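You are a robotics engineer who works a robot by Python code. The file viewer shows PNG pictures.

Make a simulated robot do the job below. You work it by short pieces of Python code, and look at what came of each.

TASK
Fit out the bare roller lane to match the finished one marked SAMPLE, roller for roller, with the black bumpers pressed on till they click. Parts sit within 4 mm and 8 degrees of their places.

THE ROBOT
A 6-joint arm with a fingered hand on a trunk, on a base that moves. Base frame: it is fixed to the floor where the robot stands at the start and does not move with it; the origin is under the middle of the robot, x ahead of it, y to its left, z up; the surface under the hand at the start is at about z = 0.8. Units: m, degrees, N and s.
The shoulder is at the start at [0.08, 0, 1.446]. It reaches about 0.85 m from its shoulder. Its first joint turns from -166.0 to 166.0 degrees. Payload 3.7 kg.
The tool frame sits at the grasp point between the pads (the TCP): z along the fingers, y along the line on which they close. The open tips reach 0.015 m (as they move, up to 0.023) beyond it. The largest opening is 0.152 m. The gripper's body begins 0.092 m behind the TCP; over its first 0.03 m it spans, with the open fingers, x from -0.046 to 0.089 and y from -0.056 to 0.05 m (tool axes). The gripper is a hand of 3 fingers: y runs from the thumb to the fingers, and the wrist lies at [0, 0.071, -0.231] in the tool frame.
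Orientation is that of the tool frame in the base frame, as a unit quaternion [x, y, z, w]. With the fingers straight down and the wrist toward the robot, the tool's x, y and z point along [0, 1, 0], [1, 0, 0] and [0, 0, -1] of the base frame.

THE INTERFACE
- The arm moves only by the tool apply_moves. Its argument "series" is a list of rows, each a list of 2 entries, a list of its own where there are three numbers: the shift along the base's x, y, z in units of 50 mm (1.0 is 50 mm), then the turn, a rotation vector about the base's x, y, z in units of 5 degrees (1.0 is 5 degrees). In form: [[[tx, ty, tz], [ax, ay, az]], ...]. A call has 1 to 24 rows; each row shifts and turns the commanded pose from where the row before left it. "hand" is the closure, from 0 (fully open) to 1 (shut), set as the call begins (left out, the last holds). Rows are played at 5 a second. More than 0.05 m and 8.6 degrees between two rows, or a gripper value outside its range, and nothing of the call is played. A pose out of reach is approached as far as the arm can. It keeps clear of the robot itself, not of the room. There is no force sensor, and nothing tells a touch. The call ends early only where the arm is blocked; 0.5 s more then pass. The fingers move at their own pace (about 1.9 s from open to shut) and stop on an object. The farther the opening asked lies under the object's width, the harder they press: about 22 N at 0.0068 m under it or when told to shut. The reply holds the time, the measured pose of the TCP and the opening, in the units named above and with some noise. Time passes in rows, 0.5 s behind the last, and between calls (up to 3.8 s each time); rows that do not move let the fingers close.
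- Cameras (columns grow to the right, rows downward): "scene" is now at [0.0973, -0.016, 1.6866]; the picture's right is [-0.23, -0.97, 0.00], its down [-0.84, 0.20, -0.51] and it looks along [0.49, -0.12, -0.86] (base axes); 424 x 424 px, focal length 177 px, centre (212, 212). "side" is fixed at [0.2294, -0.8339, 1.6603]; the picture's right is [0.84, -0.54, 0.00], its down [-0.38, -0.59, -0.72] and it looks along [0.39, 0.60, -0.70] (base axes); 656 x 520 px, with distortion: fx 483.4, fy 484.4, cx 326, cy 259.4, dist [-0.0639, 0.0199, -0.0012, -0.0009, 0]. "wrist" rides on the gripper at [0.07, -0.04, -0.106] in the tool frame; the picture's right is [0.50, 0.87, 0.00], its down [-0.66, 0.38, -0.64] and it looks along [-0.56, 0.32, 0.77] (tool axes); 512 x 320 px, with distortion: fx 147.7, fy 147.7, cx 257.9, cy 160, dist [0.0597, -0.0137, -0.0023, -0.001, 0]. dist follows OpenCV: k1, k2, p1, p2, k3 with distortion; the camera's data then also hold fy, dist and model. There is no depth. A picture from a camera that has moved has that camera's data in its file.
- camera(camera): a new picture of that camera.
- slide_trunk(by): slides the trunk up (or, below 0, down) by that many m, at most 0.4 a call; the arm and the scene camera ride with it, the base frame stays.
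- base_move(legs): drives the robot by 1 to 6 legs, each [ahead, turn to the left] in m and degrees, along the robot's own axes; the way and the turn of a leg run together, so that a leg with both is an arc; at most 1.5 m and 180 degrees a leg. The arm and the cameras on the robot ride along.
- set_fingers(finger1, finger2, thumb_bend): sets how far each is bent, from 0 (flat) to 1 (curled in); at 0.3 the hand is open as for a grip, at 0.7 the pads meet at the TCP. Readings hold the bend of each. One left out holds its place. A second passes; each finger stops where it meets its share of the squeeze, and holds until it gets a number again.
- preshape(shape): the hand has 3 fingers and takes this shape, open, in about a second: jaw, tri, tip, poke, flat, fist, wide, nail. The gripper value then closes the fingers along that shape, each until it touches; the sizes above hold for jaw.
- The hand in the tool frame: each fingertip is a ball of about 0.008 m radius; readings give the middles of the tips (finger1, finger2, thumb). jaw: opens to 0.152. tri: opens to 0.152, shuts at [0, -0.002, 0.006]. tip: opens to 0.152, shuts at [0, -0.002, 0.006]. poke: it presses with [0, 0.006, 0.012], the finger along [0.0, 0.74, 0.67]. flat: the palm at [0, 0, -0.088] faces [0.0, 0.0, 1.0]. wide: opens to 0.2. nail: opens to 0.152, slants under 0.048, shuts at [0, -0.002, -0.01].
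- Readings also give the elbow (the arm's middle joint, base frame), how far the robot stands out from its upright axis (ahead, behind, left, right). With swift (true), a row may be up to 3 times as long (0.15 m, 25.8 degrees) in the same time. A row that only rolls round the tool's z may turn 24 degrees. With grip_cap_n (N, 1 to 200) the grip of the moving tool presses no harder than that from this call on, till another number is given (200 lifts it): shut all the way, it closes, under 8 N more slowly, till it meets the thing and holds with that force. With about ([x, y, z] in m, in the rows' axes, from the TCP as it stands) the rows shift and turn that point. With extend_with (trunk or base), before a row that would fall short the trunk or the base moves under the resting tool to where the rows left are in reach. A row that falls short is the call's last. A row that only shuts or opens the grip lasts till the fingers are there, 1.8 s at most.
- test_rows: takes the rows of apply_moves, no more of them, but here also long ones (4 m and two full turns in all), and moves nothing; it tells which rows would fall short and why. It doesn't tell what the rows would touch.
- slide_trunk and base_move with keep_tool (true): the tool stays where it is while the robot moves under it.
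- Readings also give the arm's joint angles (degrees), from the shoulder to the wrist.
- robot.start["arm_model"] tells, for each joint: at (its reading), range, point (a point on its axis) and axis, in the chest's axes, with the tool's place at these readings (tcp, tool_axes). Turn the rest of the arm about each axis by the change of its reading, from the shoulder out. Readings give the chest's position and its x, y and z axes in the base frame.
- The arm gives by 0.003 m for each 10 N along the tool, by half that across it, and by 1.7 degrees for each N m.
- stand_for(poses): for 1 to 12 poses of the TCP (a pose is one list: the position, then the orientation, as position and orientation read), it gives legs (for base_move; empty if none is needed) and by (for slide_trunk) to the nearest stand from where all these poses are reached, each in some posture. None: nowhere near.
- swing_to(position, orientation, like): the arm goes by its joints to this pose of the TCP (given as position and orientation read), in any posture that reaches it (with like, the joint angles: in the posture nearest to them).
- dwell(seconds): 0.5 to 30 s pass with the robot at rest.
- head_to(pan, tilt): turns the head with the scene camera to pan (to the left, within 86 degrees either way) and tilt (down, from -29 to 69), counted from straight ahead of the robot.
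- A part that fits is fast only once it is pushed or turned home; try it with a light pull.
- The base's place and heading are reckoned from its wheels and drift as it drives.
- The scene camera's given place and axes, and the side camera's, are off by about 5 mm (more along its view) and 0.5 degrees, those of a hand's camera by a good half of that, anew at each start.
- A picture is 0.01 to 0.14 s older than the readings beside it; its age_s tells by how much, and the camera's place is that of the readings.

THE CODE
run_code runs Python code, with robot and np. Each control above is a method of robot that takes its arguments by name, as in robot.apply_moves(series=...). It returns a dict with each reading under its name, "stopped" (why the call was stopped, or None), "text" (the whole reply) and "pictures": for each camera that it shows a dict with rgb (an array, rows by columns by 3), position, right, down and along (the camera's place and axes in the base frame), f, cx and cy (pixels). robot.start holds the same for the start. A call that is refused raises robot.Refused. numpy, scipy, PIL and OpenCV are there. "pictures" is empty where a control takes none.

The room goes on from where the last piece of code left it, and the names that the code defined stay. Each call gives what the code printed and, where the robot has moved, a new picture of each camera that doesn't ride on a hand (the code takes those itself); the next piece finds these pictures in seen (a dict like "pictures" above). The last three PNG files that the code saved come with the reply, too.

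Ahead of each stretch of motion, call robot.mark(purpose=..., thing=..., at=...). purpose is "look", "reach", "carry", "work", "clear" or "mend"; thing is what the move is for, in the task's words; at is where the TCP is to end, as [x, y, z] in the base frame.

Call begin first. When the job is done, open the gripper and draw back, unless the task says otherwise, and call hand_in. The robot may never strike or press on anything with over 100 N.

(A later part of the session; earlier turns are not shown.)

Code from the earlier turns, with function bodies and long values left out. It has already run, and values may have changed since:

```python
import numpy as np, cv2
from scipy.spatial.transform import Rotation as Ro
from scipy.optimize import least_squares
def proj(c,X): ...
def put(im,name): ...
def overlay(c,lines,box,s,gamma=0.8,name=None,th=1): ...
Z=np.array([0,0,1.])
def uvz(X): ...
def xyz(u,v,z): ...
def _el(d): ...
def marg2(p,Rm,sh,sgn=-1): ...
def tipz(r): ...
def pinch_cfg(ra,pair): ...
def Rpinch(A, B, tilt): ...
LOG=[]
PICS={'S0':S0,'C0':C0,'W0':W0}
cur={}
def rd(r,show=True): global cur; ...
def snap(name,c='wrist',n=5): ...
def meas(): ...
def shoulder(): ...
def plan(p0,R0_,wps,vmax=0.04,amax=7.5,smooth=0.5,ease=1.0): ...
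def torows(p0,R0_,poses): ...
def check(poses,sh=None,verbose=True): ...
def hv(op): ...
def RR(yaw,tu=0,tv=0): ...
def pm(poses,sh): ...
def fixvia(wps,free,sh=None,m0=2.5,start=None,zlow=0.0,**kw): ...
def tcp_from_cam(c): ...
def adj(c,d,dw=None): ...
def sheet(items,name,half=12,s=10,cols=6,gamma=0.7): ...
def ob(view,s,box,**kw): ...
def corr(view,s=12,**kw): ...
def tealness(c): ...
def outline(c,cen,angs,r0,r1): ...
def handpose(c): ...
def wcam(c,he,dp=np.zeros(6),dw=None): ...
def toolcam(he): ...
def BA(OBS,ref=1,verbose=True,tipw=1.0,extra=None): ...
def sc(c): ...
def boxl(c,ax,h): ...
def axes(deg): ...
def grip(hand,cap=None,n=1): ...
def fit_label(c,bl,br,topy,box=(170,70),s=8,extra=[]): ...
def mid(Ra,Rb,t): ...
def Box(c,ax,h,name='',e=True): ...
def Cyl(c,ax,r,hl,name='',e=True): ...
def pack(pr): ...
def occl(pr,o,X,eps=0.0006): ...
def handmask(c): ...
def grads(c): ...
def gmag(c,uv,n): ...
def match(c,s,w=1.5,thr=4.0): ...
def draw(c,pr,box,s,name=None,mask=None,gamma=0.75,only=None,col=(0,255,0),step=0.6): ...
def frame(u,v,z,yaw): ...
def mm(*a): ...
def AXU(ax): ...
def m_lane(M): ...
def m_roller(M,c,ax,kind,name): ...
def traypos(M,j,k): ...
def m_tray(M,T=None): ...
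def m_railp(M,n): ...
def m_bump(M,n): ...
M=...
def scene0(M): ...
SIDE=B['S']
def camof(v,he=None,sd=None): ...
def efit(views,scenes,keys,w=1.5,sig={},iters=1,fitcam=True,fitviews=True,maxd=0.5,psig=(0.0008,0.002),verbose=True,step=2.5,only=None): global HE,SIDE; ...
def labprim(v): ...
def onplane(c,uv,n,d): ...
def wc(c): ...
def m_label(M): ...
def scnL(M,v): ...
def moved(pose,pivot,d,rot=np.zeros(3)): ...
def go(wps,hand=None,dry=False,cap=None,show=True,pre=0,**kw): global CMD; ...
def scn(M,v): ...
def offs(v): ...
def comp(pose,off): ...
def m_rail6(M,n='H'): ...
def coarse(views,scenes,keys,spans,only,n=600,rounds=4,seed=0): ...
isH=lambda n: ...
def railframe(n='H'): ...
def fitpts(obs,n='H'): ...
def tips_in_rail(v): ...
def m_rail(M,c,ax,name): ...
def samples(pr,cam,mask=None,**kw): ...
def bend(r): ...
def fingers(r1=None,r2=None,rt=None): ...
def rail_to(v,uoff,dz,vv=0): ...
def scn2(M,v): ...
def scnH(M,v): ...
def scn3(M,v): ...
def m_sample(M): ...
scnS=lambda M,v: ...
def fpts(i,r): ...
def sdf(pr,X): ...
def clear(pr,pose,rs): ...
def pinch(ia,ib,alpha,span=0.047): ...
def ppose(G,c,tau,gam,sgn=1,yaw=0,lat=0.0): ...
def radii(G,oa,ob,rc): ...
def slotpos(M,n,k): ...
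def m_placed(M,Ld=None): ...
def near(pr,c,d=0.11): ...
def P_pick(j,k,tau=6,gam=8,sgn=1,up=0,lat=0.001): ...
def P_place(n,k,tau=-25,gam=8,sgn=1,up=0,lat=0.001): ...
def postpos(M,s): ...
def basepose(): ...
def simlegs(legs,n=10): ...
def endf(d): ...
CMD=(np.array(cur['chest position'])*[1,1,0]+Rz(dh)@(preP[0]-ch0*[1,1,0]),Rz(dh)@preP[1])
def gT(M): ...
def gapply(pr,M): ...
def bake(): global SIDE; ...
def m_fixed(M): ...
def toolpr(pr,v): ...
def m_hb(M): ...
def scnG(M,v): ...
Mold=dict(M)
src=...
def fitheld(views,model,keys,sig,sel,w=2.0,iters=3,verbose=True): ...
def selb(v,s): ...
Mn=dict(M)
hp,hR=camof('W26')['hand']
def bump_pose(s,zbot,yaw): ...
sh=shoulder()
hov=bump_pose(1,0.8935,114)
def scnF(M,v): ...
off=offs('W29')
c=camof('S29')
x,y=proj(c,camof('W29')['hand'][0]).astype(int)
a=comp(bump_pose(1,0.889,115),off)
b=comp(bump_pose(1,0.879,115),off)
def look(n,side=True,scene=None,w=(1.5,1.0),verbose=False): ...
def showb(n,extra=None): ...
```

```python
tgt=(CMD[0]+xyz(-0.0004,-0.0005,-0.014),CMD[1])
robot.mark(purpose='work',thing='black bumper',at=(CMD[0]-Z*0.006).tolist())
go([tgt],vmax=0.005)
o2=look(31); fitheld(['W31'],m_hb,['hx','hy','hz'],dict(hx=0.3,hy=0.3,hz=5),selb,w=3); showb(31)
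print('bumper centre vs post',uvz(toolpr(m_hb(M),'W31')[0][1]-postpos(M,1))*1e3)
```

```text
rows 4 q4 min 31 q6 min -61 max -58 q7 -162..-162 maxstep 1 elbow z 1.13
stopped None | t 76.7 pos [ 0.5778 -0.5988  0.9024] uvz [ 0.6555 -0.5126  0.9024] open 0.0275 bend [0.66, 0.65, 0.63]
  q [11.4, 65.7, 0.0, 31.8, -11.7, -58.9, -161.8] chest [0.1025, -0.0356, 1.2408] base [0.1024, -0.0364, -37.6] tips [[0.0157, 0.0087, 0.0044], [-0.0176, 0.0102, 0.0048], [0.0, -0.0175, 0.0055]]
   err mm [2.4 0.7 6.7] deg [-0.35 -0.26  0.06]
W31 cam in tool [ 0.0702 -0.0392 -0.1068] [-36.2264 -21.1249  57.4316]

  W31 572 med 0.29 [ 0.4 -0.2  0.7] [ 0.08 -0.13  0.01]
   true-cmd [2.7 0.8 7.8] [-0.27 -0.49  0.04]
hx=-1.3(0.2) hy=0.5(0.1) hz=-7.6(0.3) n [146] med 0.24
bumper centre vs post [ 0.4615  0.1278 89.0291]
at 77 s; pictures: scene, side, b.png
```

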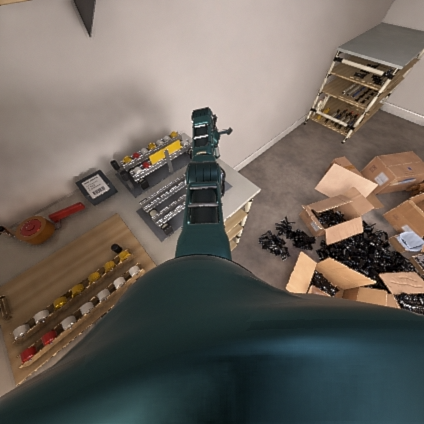

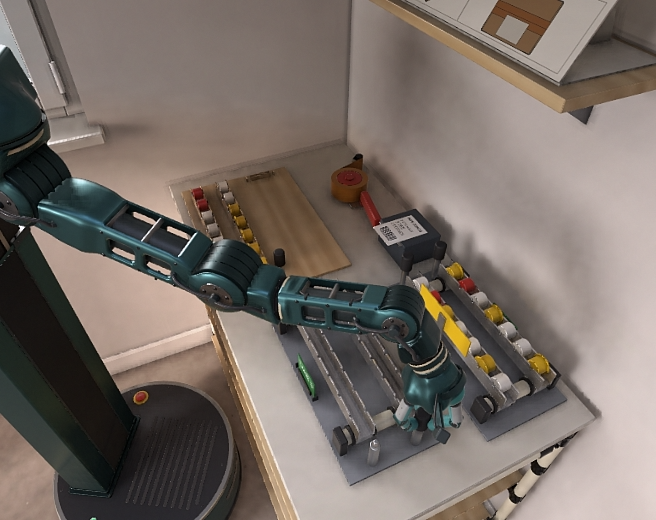

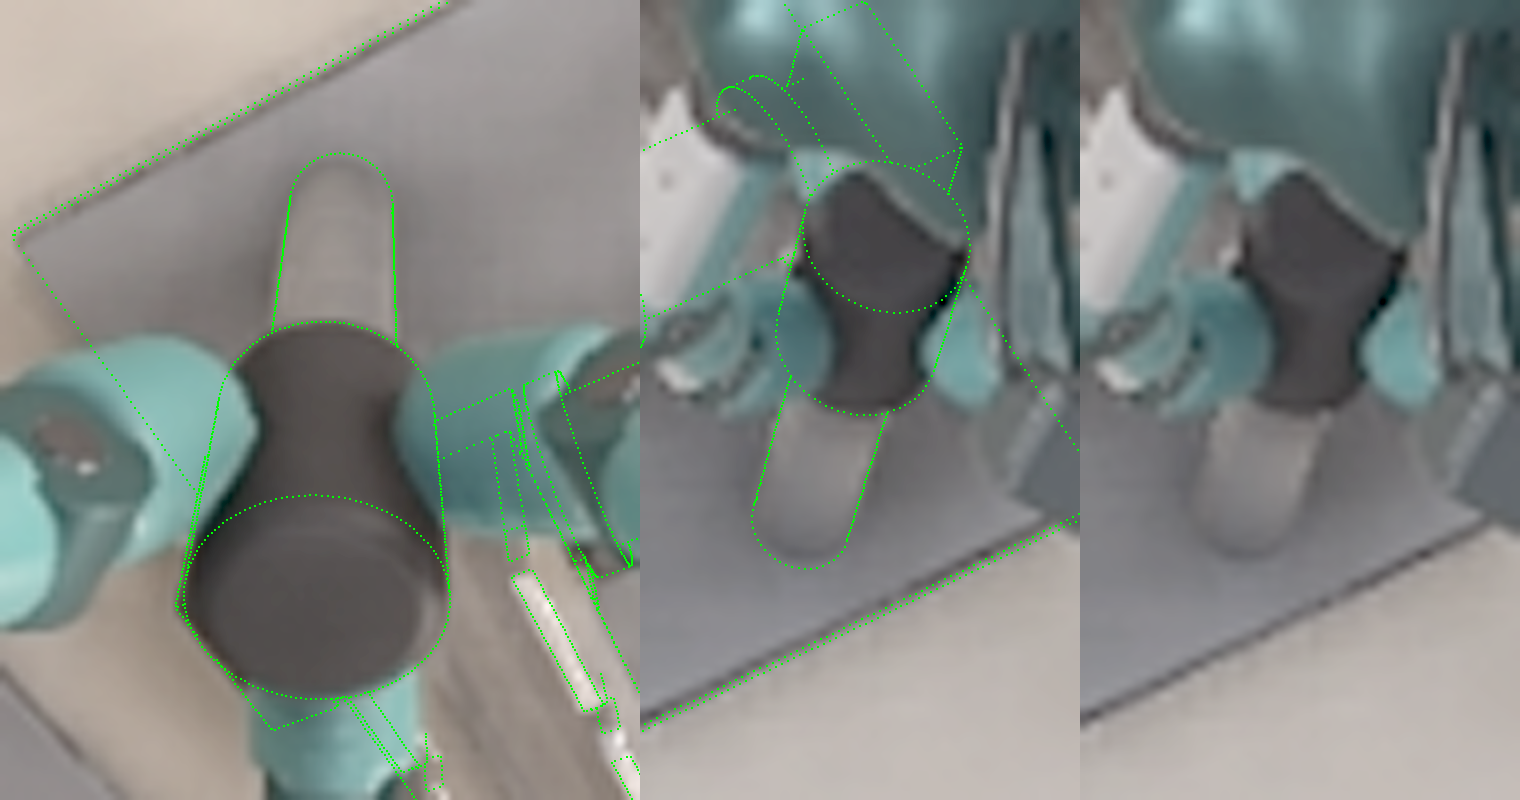

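```python
go([(CMD[0]+xyz(-0.0003,0,-0.004),CMD[1])],vmax=0.004)
o2=look(32); fitheld(['W32'],m_hb,['hx','hy','hz'],dict(hx=0.3,hy=0.3,hz=5),selb,w=3); showb(32)
print('bumper centre vs post',uvz(toolpr(m_hb(M),'W32')[0][1]-postpos(M,1))*1e3)
x,y=proj(camof('S32'),postpos(M,1)+Z*0.075).astype(int)
put(np.hstack([overlay(PICS[v],[],(x-20,y-30,x+20,y+30),12,0.6) for v in ('S30','S31','S32')]),'a.png')
```

```text
rows 3 q4 min 29 q6 min -57 max -57 q7 -162..-162 maxstep 0 elbow z 1.13
stopped None | t 77.8 pos [ 0.5779 -0.5989  0.902 ] uvz [ 0.6556 -0.5126  0.902 ] open 0.0276 bend [0.66, 0.65, 0.63]
  q [11.4, 65.9, 0.0, 31.1, -11.8, -58.3, -161.6] chest [0.1005, -0.0363, 1.2411] base [0.1024, -0.0364, -37.6] tips [[0.0157, 0.0087, 0.0044], [-0.0176, 0.0102, 0.0048], [0.0, -0.0175, 0.0055]]
   err mm [ 2.8  0.6 10.3] deg [-0.59 -0.59 -0.05]
W32 cam in tool [ 0.0698 -0.0399 -0.1068] [-36.4239 -20.8098  57.4229]

  W32 566 med 0.29 [ 0.3 -0.2  0.7] [ 0.09 -0.11  0.01]
   true-cmd [ 3.   0.7 11.4] [-0.41 -0.64  0.01]
hx=-1.2(0.2) hy=0.5(0.1) hz=-8.2(0.2) n [147] med 0.28
bumper centre vs post [ 0.3982 -0.0104 89.1555]
at 78 s; pictures: scene, side, b.png, a.png
```

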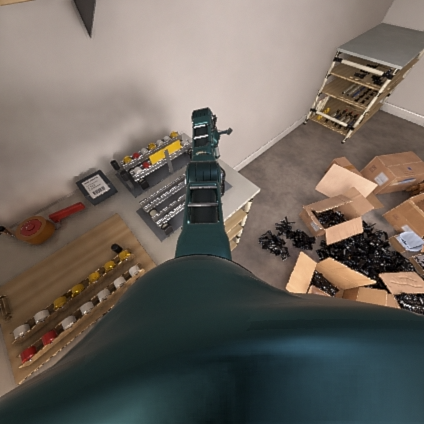

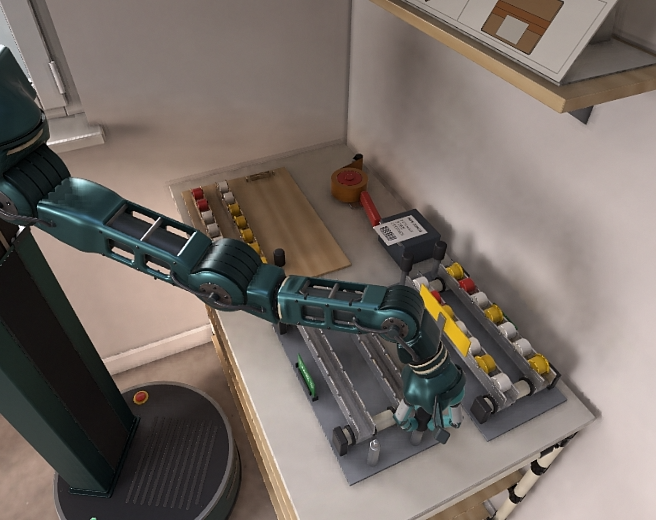

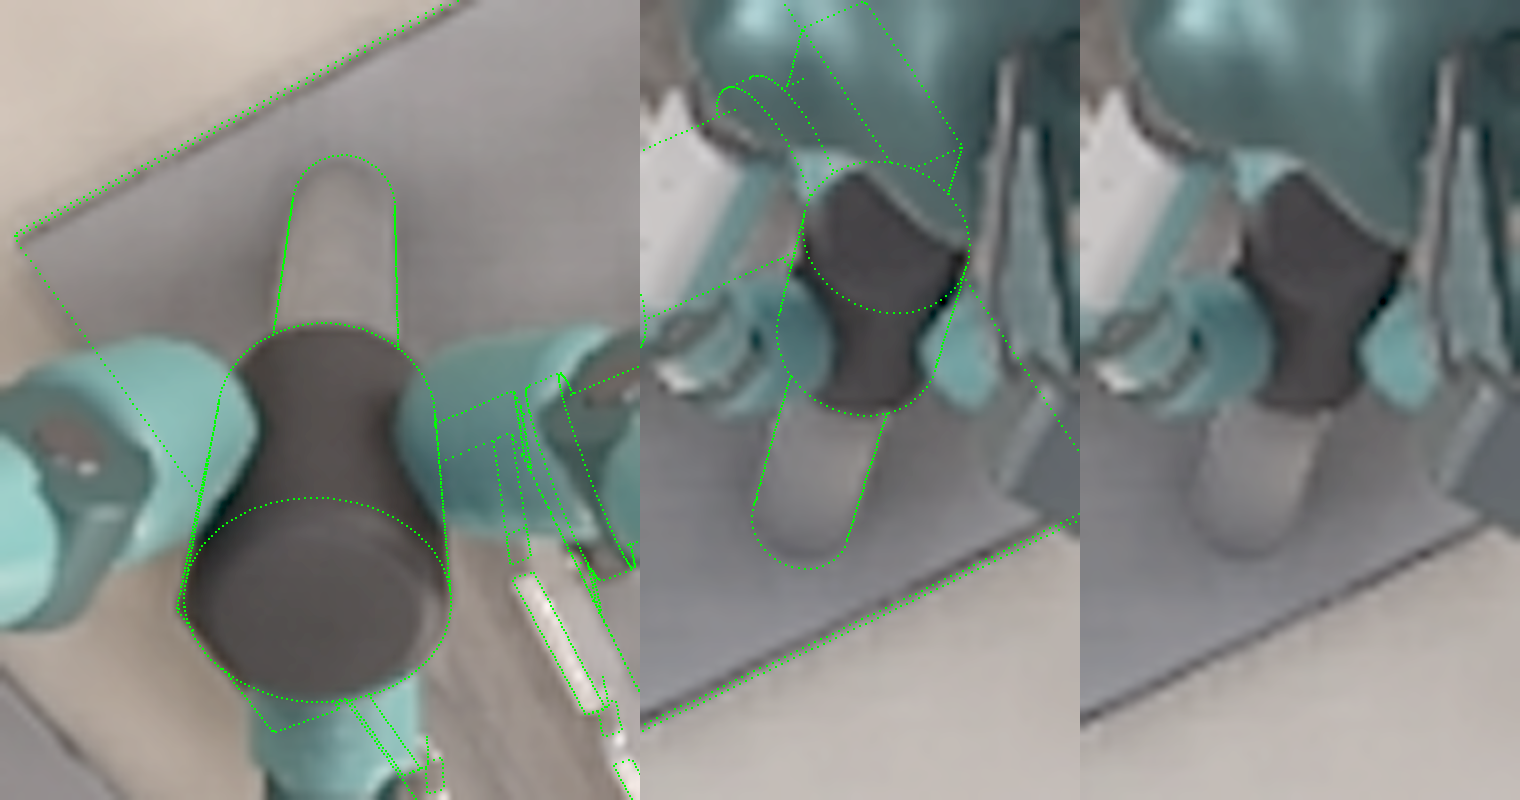

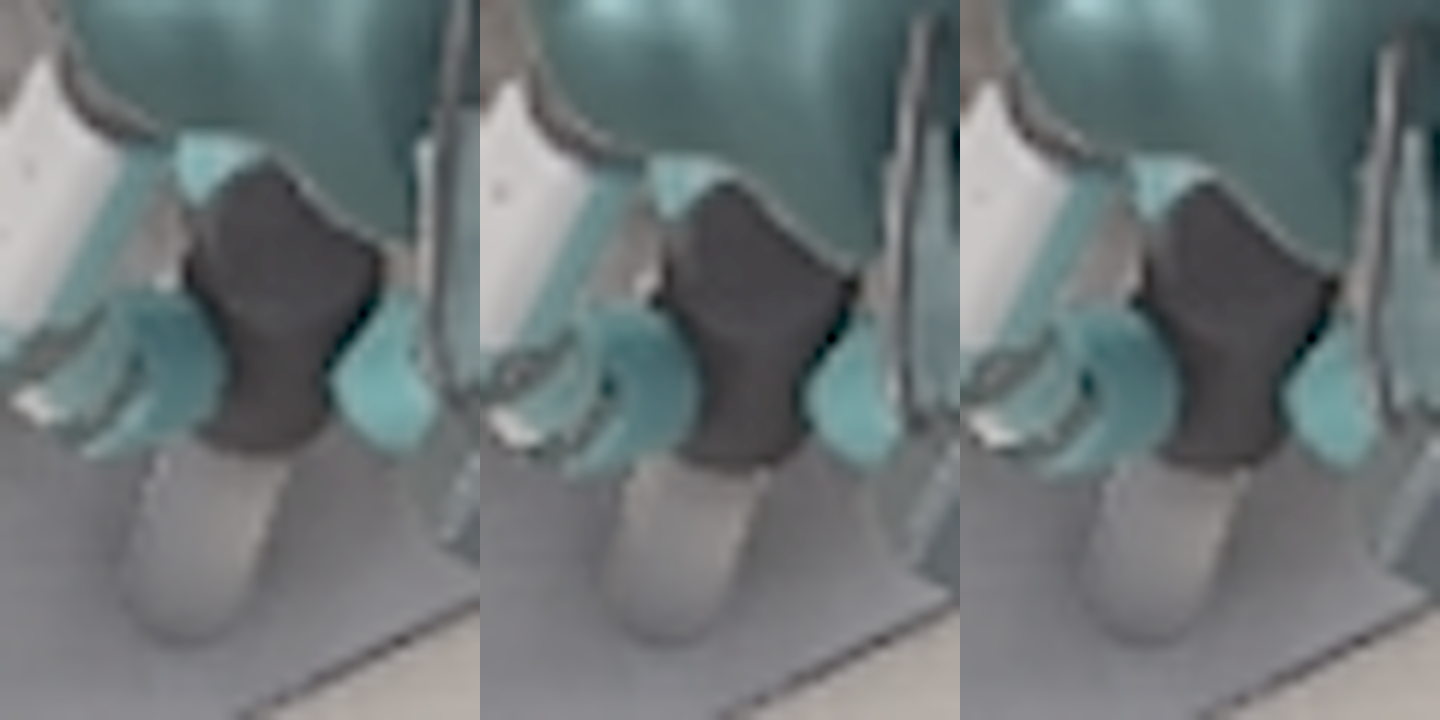

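```python
robot.mark(purpose='work',thing='black bumper',at=(CMD[0]+Z*0.016).tolist())
go([(CMD[0]+Z*0.016,CMD[1])],vmax=0.008)
o2=look(33); fitheld(['W33'],m_hb,['hx','hy','hz'],dict(hx=0.3,hy=0.3,hz=5),selb,w=3); showb(33)
print('bumper centre vs post',uvz(toolpr(m_hb(M),'W33')[0][1]-postpos(M,1))*1e3, 'hand',uvz(camof('W33')['hand'][0])*1e3)
put(np.hstack([overlay(PICS[v],[],(x-20,y-30,x+20,y+30),12,0.6) for v in ('S30','S32','S33')]),'a.png')
```

```text
rows 3 q4 min 29 q6 min -60 max -57 q7 -162..-162 maxstep 2 elbow z 1.14
stopped None | t 78.9 pos [ 0.5788 -0.5982  0.9034] uvz [ 0.6564 -0.5118  0.9034] open 0.0272 bend [0.66, 0.65, 0.63]
  q [11.4, 65.7, 0.0, 32.4, -11.6, -60.1, -162.1] chest [0.1045, -0.0374, 1.2401] base [0.1024, -0.0364, -37.6] tips [[0.0157, 0.0087, 0.0044], [-0.0174, 0.0099, 0.0043], [0.0, -0.0175, 0.0055]]
   err mm [ 3.6  1.5 -4.3] deg [0.18 0.3  0.06]
W33 cam in tool [ 0.0709 -0.0393 -0.1069] [-36.2213 -21.0371  57.5171]

  W33 581 med 0.29 [ 0.  -0.7  0.1] [ 0.03 -0.15  0.07]
   true-cmd [ 3.2  0.8 -3.7] [0.2  0.11 0.07]
hx=-0.7(0.2) hy=0.0(0.1) hz=-8.1(0.3) n [145] med 0.37
bumper centre vs post [ 0.3086 -0.4267 89.9055] hand [ 655.9948 -512.4609  903.9909]
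at 79 s; pictures: scene, side, b.png, a.png
```

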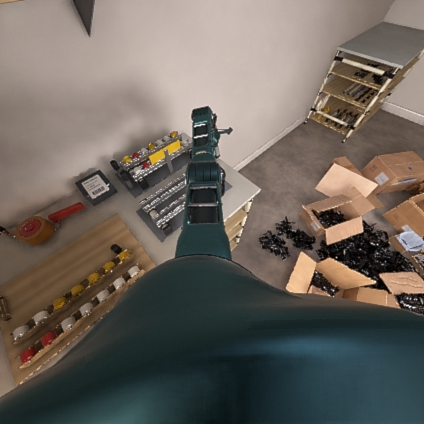

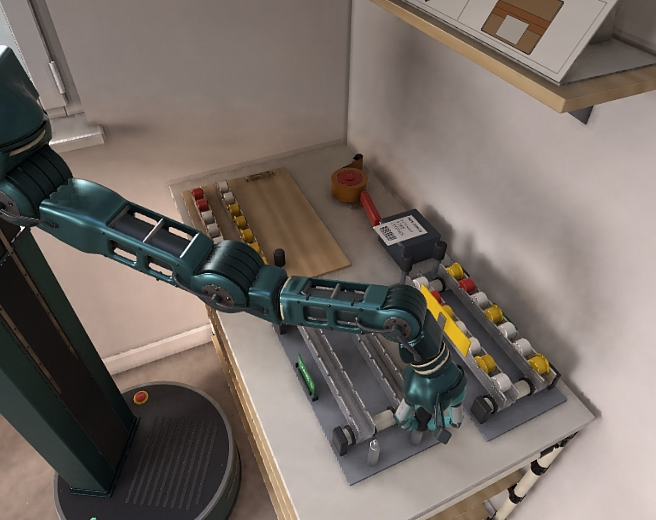

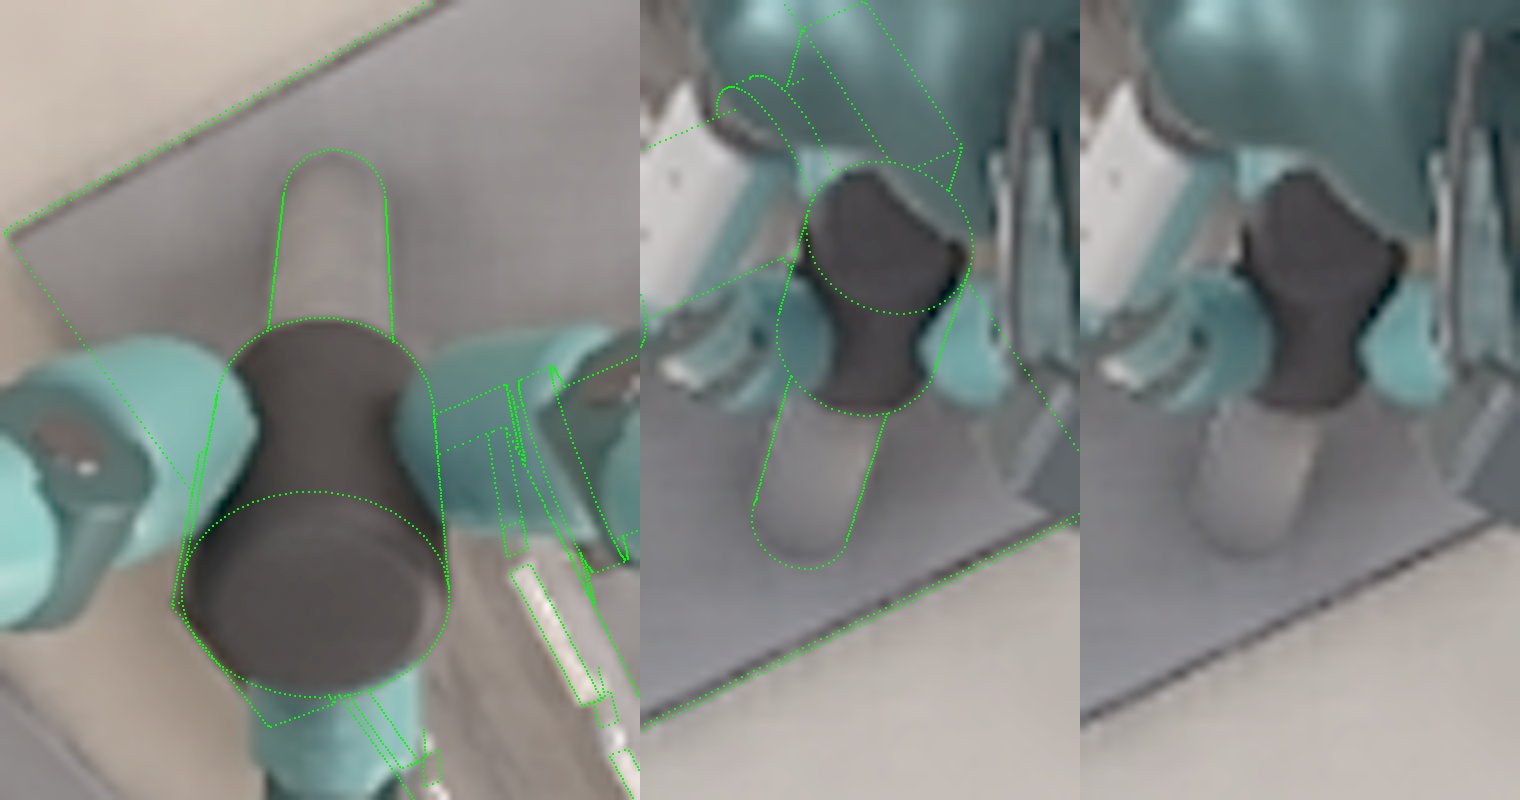

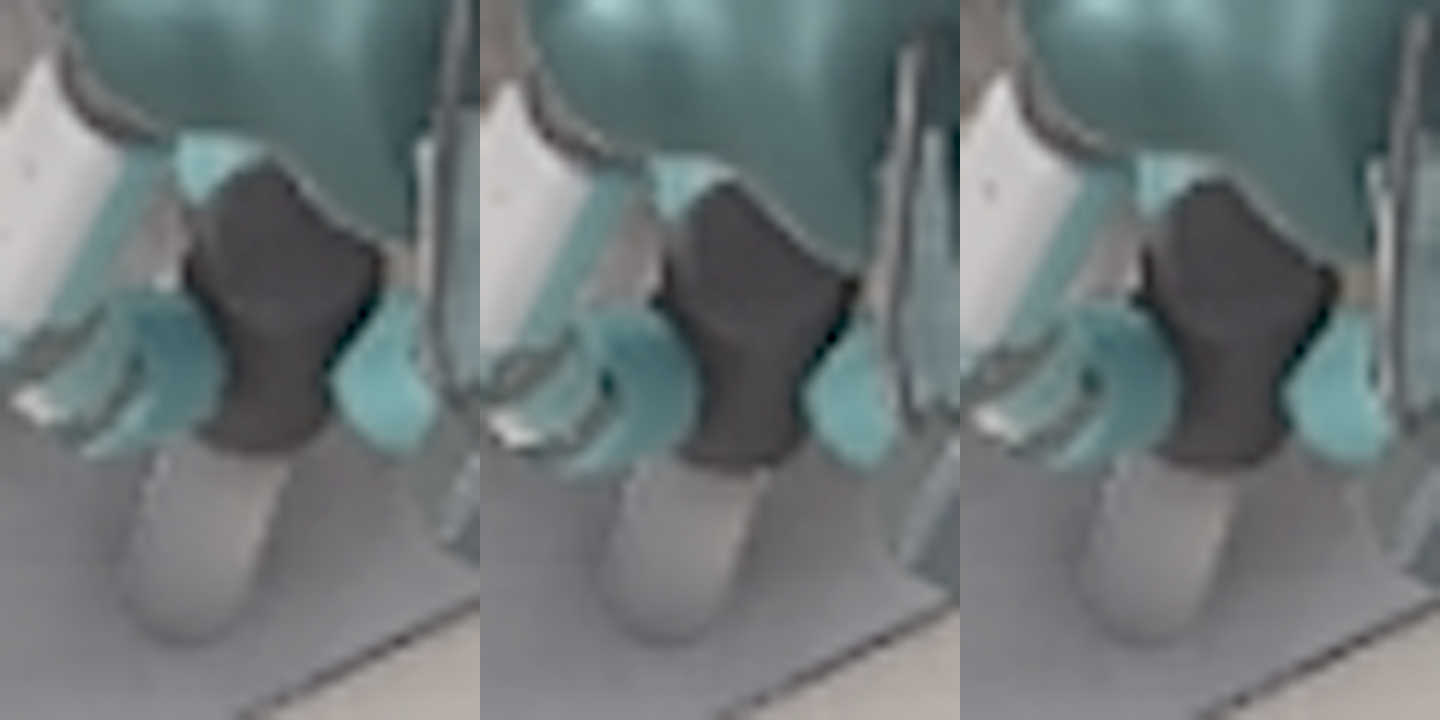

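```python
sh0=shoulder(); print(uvz(sh0), M['bRu'],M['bRv'],uvz(traypos(M,0,0)),uvz(traypos(M,1,6)))
for sz in (1.31,1.32,1.33,1.34,1.35,1.36,1.37):
    sh=sh0.copy(); sh[2]=sz
    a=[min(marg2(*P_pick(j,k,up=h),sh) for h in (0,0.035)) for j in (0,1) for k in range(7)]
    b=[min(marg2(*P_place(n,k,up=h),sh) for h in (0,0.03)) for n in 'AB' for k in range(7)]
    f=[min(marg2(*P_pick(1,k,tau=-6,gam=0,sgn=-1,up=h),sh) for h in (0,0.035)) for k in range(5)]
    print(sz,np.round(a).astype(int),np.round(b).astype(int),np.round(f).astype(int),'near',[int(min(marg2(*bump_pose(-1,z,y),sh) for z in (0.86,0.9))) for y in (90,100,110)],'bR',[int(marg2(xyz(0.6,0.031,0.89),RR(y),sh)) for y in (110,120,130,140)])
```

```text
[ 0.1779 -0.0625  1.2401] 599.8799099692964 31.32379593957603 [0.4741 0.023  0.8329] [0.5547 0.3691 0.8329]
1.31 [ 2  2  2  0 -1  1  5  3  5  7  8  8 10  9] [-4  0  5  4  4  3  3  7 11 14 12 11 10 10] [-18 -12  -6   1   9] near [15, 17, 6] bR [5, 10, 13, 12]
1.32 [ 5  5  3  1  1  2  6  6  7 10  9  9 11  7] [-3  1  7  7  6  6  6  8 12 16 15 14 13 13] [-16 -11  -5   2  11] near [14, 16, 6] bR [6, 11, 16, 14]
1.33 [ 8  8  5  3  2  4  7  9 10 12 11 11 13  5] [-3  2  8 10  9  9  9 10 13 17 18 16 16 16] [-15  -9  -3   4  10] near [13, 15, 6] bR [8, 13, 17, 17]
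1.34 [11 11  6  4  3  5  9 12 13 14 12 12 14  2] [-2  3  9 13 12 12 12 11 15 18 21 19 19 19] [-13  -8  -2   5   9] near [12, 14, 7] bR [9, 14, 19, 19]
1.35 [ 14  12   8   5   5   6  11  15  16  15  14  14  16 -10] [-1  4 10 16 15 15 15 12 16 20 23 22 22 22] [-12  -6   0   7   7] near [11, 13, 7] bR [11, 16, 21, 22]
1.36 [ 17  14  10   7   6   8  11  18  19  17  15  15  15 -15] [ 0  5 11 18 18 18 18 14 17 21 26 25 24 24] [-10  -5   2   9   4] near [9, 11, 7] bR [12, 17, 22, 25]
1.37 [ 20  16  11   8   8   9  10  21  22  19  17  17  13 -20] [ 1  6 13 19 21 21 21 16 19 23 27 28 27 27] [-8 -3  3 11  1] near [8, 10, 8] bR [14, 19, 24, 27]
at 79 s; pictures: none, as the robot has not moved
```

```python
robot.mark(purpose='clear',thing='black bumper',at=(CMD[0]+Z*0.10).tolist())
grip(hv(0.056))
z0=np.mean([l['chest position'][2] for l in LOG[-8:]])
rd(robot.slide_trunk(by=0.10)); z1=cur['chest position'][2]; print(z0,z1)
CMD=(CMD[0]+Z*0.10,CMD[1]); p,R_=meas(); print('err',uvz(p-CMD[0])*1e3)
Rb=RR(118); gB=xyz(M['bRu'],M['bRv'],M['bRz']-6)*1e-3
robot.mark(purpose='reach',thing='black bumper',at=gB.tolist())
wps=[(xyz(0.615,-0.12,0.965),RR(117)),(gB+xyz(0,-0.008,0.075),Rb),(gB+Z*0.04,Rb,0.7)]
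print(pm(plan(CMD[0],CMD[1],wps),shoulder()).round(0))
go(wps,vmax=0.047)
snap('W34'); snap('S34','side',5)
put(cv2.resize(W34['rgb'].astype(np.uint8),None,fx=2.5,fy=2.5,interpolation=cv2.INTER_CUBIC),'c.png')
```

```text
stopped None | t 80.2 pos [ 0.5776 -0.6     0.9061] uvz [ 0.6555 -0.5138  0.9061] open 0.0564 bend [0.56, 0.55, 0.55]
  q [11.5, 65.9, 0.0, 32.6, -11.6, -60.2, -162.2] chest [0.1024, -0.0368, 1.2409] base [0.1024, -0.0364, -37.6] tips [[0.0298, 0.0177, 0.0062], [-0.0306, 0.0185, 0.0056], [-0.0005, -0.036, 0.006]]
stopped None | t 82.0 pos [ 0.5774 -0.5988  1.0045] uvz [ 0.6551 -0.5126  1.0045] open 0.0568 bend [0.56, 0.55, 0.55]
  q [11.5, 65.8, 0.0, 32.6, -11.5, -60.3, -162.2] chest [0.103, -0.038, 1.3402] base [0.1024, -0.0364, -37.6] tips [[0.0311, 0.0184, 0.0059], [-0.0306, 0.0185, 0.0056], [-0.0005, -0.036, 0.006]]
1.2409625 1.3402
err [ 2.2901  0.6755 -3.2153]
[ 9. 10. 11. 13. 15. 17. 19. 18. 15. 13. 12. 11. 11. 11. 11. 14. 16.]
   rows 14 q4 min 48 q6 min -104 max -69 q7 -163..-116 maxstep 16 elbow z 1.04
stopped None | t 85.3 pos [ 0.6003 -0.0519  0.8738] uvz [0.6017 0.0322 0.8738] open 0.0567 bend [0.56, 0.55, 0.55]
  q [-51.8, 21.4, 0.0, 91.4, -39.2, -98.5, -115.5] chest [0.1033, -0.0379, 1.3401] base [0.1024, -0.0364, -37.6] tips [[0.0311, 0.0184, 0.0059], [-0.0306, 0.0185, 0.0056], [-0.0005, -0.036, 0.006]]
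   err mm [ 1.8  0.8 -4.6] deg [-0.06 -0.15  0.24]
W34 cam in tool [ 0.0713 -0.0403 -0.107 ] [-36.1406 -20.9626  57.507 ]
at 85 s; pictures: scene, side, c.png
```

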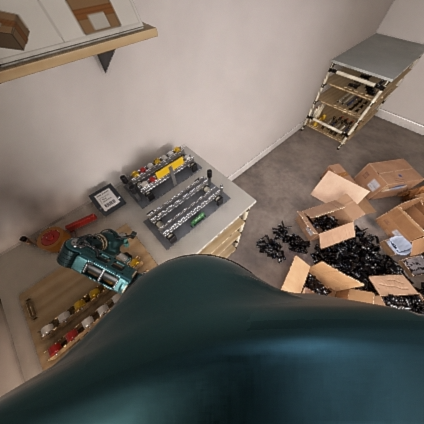

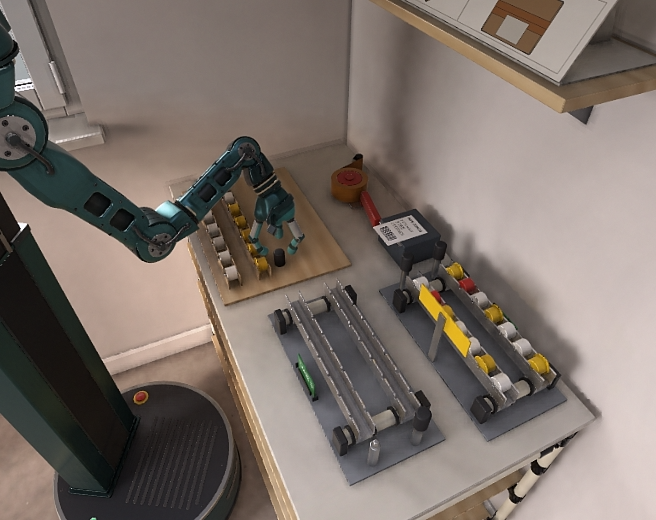

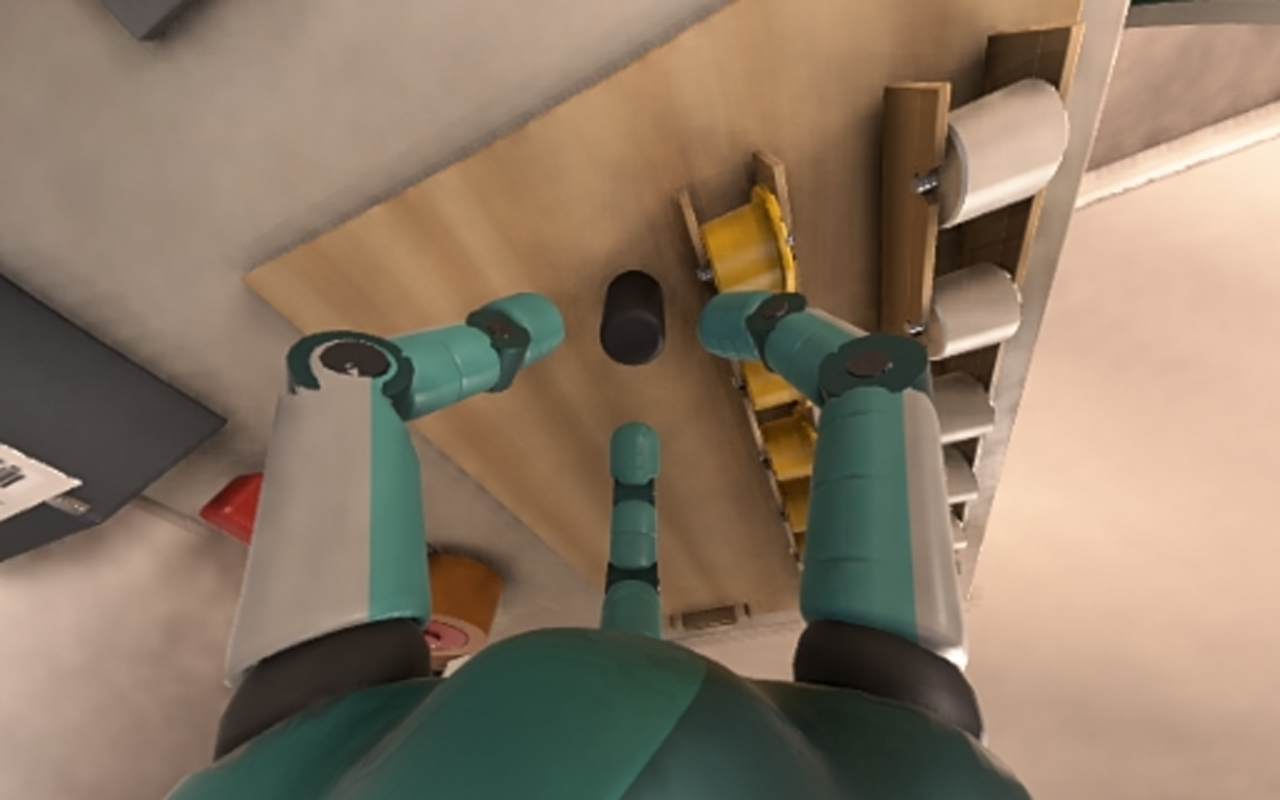

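```python
CMD=(CMD[0]-Z*0.003,CMD[1])
def scnT(M,v): return m_tray(M)+m_bump(M,'bR')
efit(['W34','S34'],scnT,['tu','tv','tyaw','bRu','bRv'],w=1.5,fitcam=False,iters=2,psig=(0.001,0.002))
efit(['W34','S34'],scnT,['tu','tv','tyaw','bRu','bRv'],w=1.0,fitcam=False,iters=2,psig=(0.001,0.002))
off=offs('W34')
draw(camof('W34'),scnT(M,0),(200,10,440,200),5,'c.png',handmask(W34))
gB=xyz(M['bRu'],M['bRv'],M['bRz']-6)*1e-3; pr=m_tray(M)
for y in (118,130,140,150,160,170):
    print(y,round(marg2(gB,RR(y),shoulder())),[clear(pr,(gB,RR(y)),[r]*3) for r in (0.028,)],clear(pr,(gB,RR(y)),[0.019]*3))
```

```text
tu=477.0(0.2) tv=197.1(0.4) tyaw=-0.97 bRu=600.1(0.3) bRv=31.1(0.5)
  W34 570 med 0.26 [-1.  0.  1.] [ 0.04 -0.04  0.06]
  S34 875 med 0.39 [0. 0. 0.] [0. 0. 0.]
tu=477.0(0.2) tv=197.2(0.4) tyaw=-1.00 bRu=600.0(0.4) bRv=31.0(0.5)
  W34 550 med 0.25 [-1.1 -0.1  1.1] [ 0.03 -0.02  0.05]
  S34 842 med 0.36 [0. 0. 0.] [0. 0. 0.]
   true-cmd [ 0.3  0.1 -0. ] [-0.09 -0.18  0.25]
118 21 [[(-9.6, 't10', 6), (16.9, 'board', 0), (16.9, 'board', 0)]] [(-4.8, 't10', 7), (16.9, 'board', 0), (16.9, 'board', 0)]
130 20 [[(-9.5, 't10', 6), (16.9, 'board', 0), (16.9, 'board', 0)]] [(-3.4, 't10', 7), (16.9, 'board', 0), (16.9, 'board', 0)]
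140 18 [[(-5.7, 't10', 6), (16.9, 'board', 0), (16.9, 'board', 0)]] [(-0.5, 't10', 7), (16.9, 'board', 0), (16.9, 'board', 0)]
150 17 [[(-2.4, 'twall', 4), (16.9, 'board', 0), (16.9, 'board', 0)]] [(2.9, 'twall', 6), (16.9, 'board', 0), (16.9, 'board', 0)]
160 17 [[(1.3, 'twall', 5), (13.6, 'twall', 6), (16.9, 'board', 0)]] [(6.2, 'twall', 6), (16.4, 'twall', 6), (16.9, 'board', 0)]
170 9 [[(6.3, 'twall', 6), (7.4, 'twall', 6), (16.9, 'board', 0)]] [(10.4, 'twall', 6), (11.3, 'twall', 6), (16.9, 'board', 0)]
at 85 s; pictures: c.png
```

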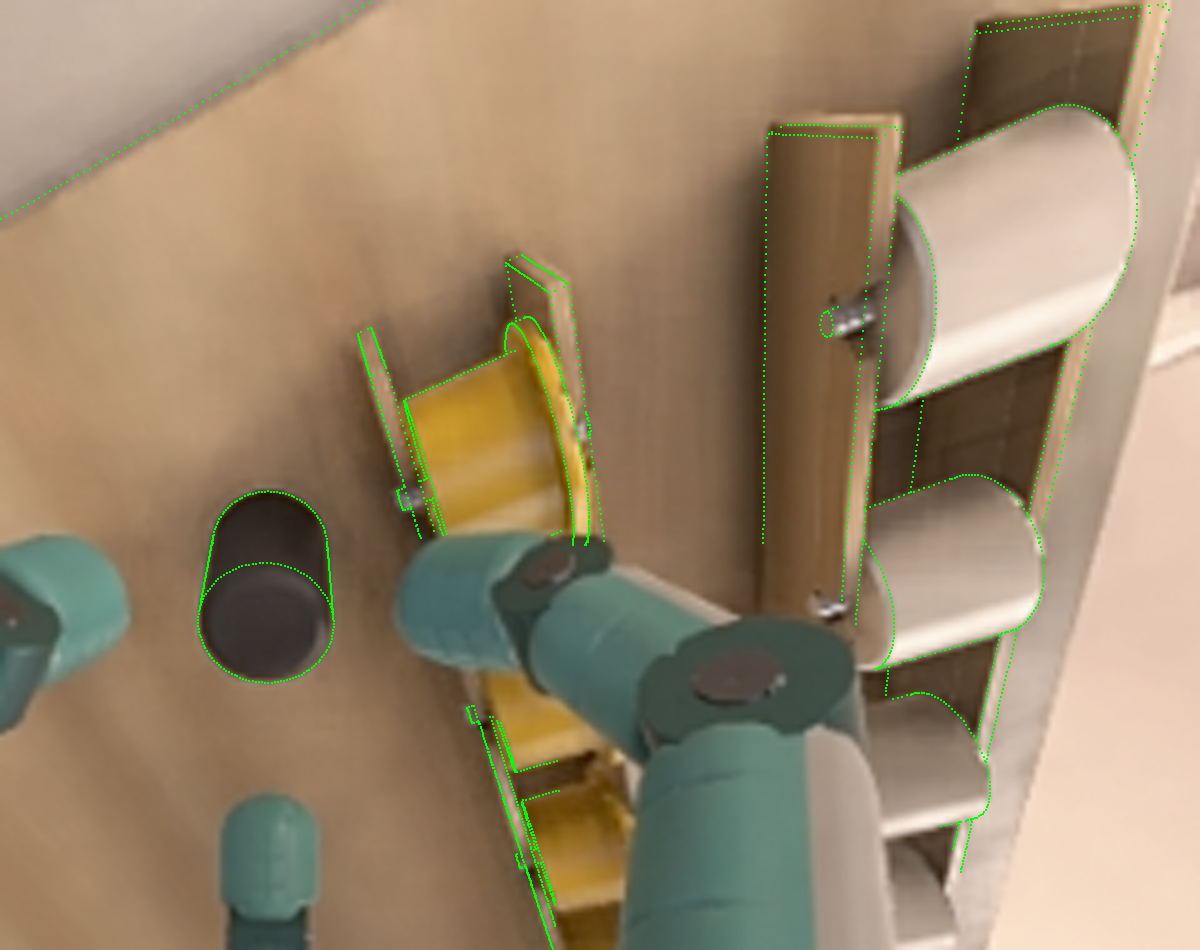

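```python
wps=[comp((gB+Z*0.022,RR(162)),off),comp((gB,RR(169)),off)+(0.35,)]
ps=plan(CMD[0],CMD[1],wps)
print([min(c[0] for c in clear(pr,p,[0.0285]*3)) for p in ps], [min(c[0] for c in clear(m_bump(M,'bR'),p,[0.0285]*3)) for p in ps])
assert min(min(c[0] for c in clear(pr,p,[0.0285]*3)) for p in ps)>4
go(wps,hand=hv(0.041))
grip(hv(0.019),200)
snap('W35'); efit(['W35'],lambda M,v:m_tray(M),[],w=1.5,fitcam=False,iters=3,psig=(0.0015,0.003)); offs('W35')
hp,hR=camof('W35')['hand']; t=hR.T@(xyz(M['bRu'],M['bRv'],807.8+37.2)*1e-3-hp)*1e3; print('top in tool',t)
M.update(hx=t[0],hy=t[1],hz=t[2]); fitheld(['W35'],m_hb,['hx','hy'],{},selb,w=3)
draw(camof('W35'),m_tray(M)+toolpr(m_hb(M),'W35'),(170,60,370,200),6,'c.png',None);
```

```text
[14.2, 12.4, 11.4, 11.2, 11.8, 13.0, 11.6, 7.2, 5.2] [19.7, 17.7, 15.7, 13.9, 12.1, 10.4, 7.3, 6.1, 6.1]
   rows 9 q4 min 93 q6 min -97 max -72 q7 -161..-119 maxstep 7 elbow z 1.01
stopped None | t 87.5 pos [ 0.6008 -0.0519  0.8395] uvz [0.6022 0.0322 0.8395] open 0.0411 bend [0.59, 0.59, 0.59]
  q [-45.5, 13.0, 0.0, 96.7, -12.3, -71.8, -161.6] chest [0.1032, -0.0378, 1.3401] base [0.1024, -0.0364, -37.6] tips [[0.025, 0.0139, 0.0054], [-0.0242, 0.0142, 0.0064], [0.0005, -0.0286, 0.0061]]
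   err mm [2.5 1.3 1. ] deg [ 0.06 -0.01  0.05]
stopped None | t 89.0 pos [ 0.6005 -0.052   0.8395] uvz [0.6019 0.0321 0.8395] open 0.0305 bend [0.65, 0.66, 0.62]
  q [-45.5, 12.9, 0.0, 96.8, -12.4, -71.8, -161.4] chest [0.103, -0.0378, 1.3401] base [0.1024, -0.0364, -37.6] tips [[0.0167, 0.0097, 0.0045], [-0.0168, 0.0093, 0.0043], [0.0, -0.0208, 0.0042]]
W35 cam in tool [ 0.0705 -0.039  -0.1083] [-36.3046 -20.9613  57.3649]

  W35 408 med 0.25 [-0.9 -0.1  0.6] [ 0.08 -0.04  0.09]
   true-cmd [0.8 0.9 2.8] [ 0.19 -0.05  0.1 ]
top in tool [ 0.7571  0.4279 -3.6979]
hx=-1.3(0.1) hy=0.9(0.1) n [124] med 0.25
at 89 s; pictures: scene, side, c.png
```

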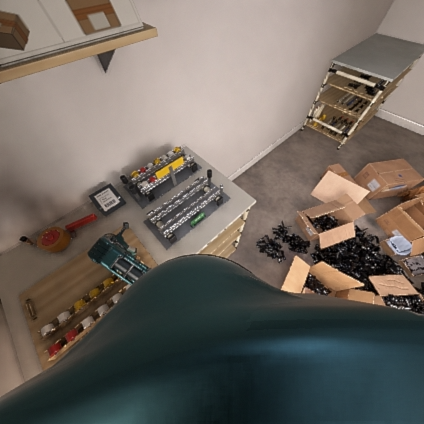

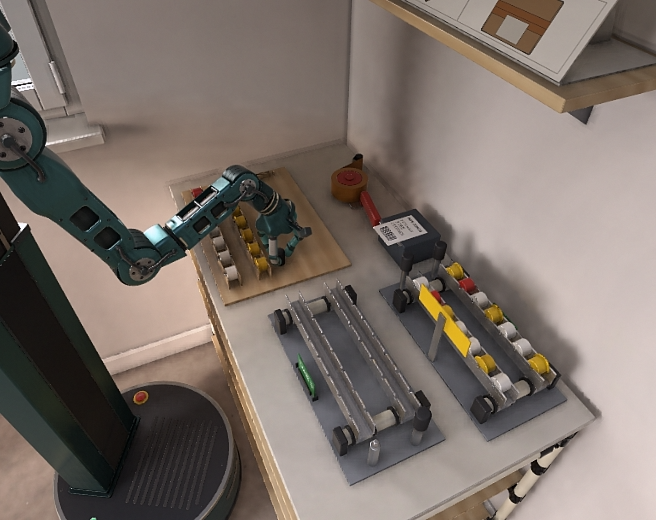

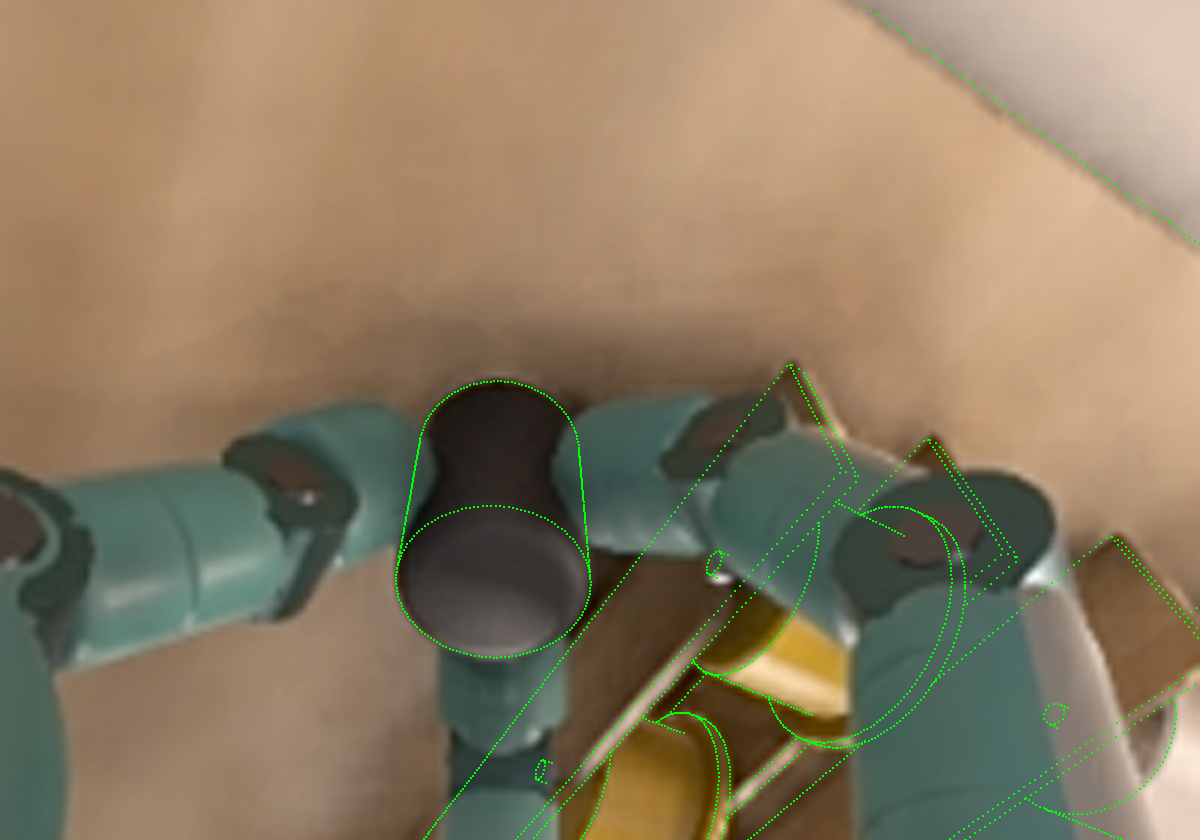

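```python
def bump_pose(s,zbot,yaw):
    R_=RR(yaw); bot=mm(M['hx'],M['hy'],M['hz']+37.2); p=postpos(M,s); p[2]=zbot
    return (p-R_@bot,R_)
def m_onpost(M,s):
    return [Cyl(postpos(M,s)+Z*0.0891,axes(0),0.014,0.0184,'bump%d'%s)]
prl=m_fixed(M)+m_onpost(M,1)
hov=bump_pose(-1,0.8935,100)
print(clear(prl,bump_pose(-1,0.868,100),[0.019]*3),clear(prl,bump_pose(-1,0.872,100),[0.034]*3))
robot.mark(purpose='carry',thing='black bumper',at=bump_pose(-1,0.874,100)[0].tolist())
wps=[(CMD[0]+Z*0.045,CMD[1],0.7),(xyz(0.595,-0.05,0.955),RR(150)),(hov[0]+xyz(0,0.035,0.04),RR(103)),(hov[0]+Z*0.018,hov[1],0.6),hov+(0.3,)]
ps=plan(CMD[0],CMD[1],wps,vmax=0.047,smooth=0.4); print(pm(ps,shoulder()).round(0)); print(np.array([uvz(p[0]) for p in ps]).round(3).T)
go(wps,vmax=0.047,smooth=0.4)
def scnF(M,v): return m_fixed(M)+m_onpost(M,1)
off=look(36); fitheld(['W36'],m_hb,['hx','hy'],{},selb,w=2); showb(36)
print('bumper centre vs post',uvz(toolpr(m_hb(M),'W36')[0][1]-postpos(M,-1))*1e3)
draw(camof('W36'),scnF(M,0)+toolpr(m_hb(M),'W36'),(130,20,370,200),5,'c.png',handmask(W36));
```

```text
[(9.4, 'pin-1', 0), (7.5, 'pin-1', 0), (9.5, 'pin-1', 0)] [(24.0, 'Awall', 0), (9.6, 'Awall', 0), (24.7, 'pin-1', 0)]
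[10.  8. 11. 12. 11. 10.  9.  9.  9.  9.  9. 11. 13. 15. 18. 18. 18.]
[[ 0.6    0.599  0.598  0.596  0.593  0.59   0.587  0.584  0.581  0.577  0.574  0.571  0.568  0.566  0.566  0.566  0.566]
 [ 0.031  0.023 -0.005 -0.037 -0.077 -0.123 -0.169 -0.215 -0.261 -0.307 -0.353 -0.399 -0.445 -0.483 -0.506 -0.512 -0.512]
 [ 0.855  0.887  0.915  0.942  0.955  0.957  0.958  0.96   0.961  0.962  0.964  0.965  0.966  0.962  0.948  0.934  0.927]]
   rows 17 q4 min 59 q6 min -97 max -69 q7 -164..-153 maxstep 10 elbow z 1.02
stopped None | t 93.0 pos [ 0.492  -0.5858  0.9276] uvz [ 0.5687 -0.5116  0.9276] open 0.0306 bend [0.66, 0.66, 0.62]
  q [15.9, 45.6, 0.0, 58.8, -17.4, -68.3, -153.0] chest [0.103, -0.038, 1.3401] base [0.1024, -0.0364, -37.6] tips [[0.0167, 0.0097, 0.0045], [-0.0168, 0.0093, 0.0043], [-0.0005, -0.0189, 0.0039]]
   err mm [3.  0.4 0.6] deg [ 0.03 -0.11  0.33]
W36 cam in tool [ 0.0723 -0.0398 -0.107 ] [-36.3392 -20.9523  57.518 ]

  W36 505 med 0.25 [ 0.2 -0.2  0.4] [-0.02  0.03  0.04]
   true-cmd [2.1 0.1 1.5] [ 0.06 -0.09  0.33]
hx=-1.4(0.1) hy=0.7(0.1) n [129] med 0.32
bumper centre vs post [  2.2837  -0.0462 110.0814]
at 93 s; pictures: scene, side, b.png, c.png
```

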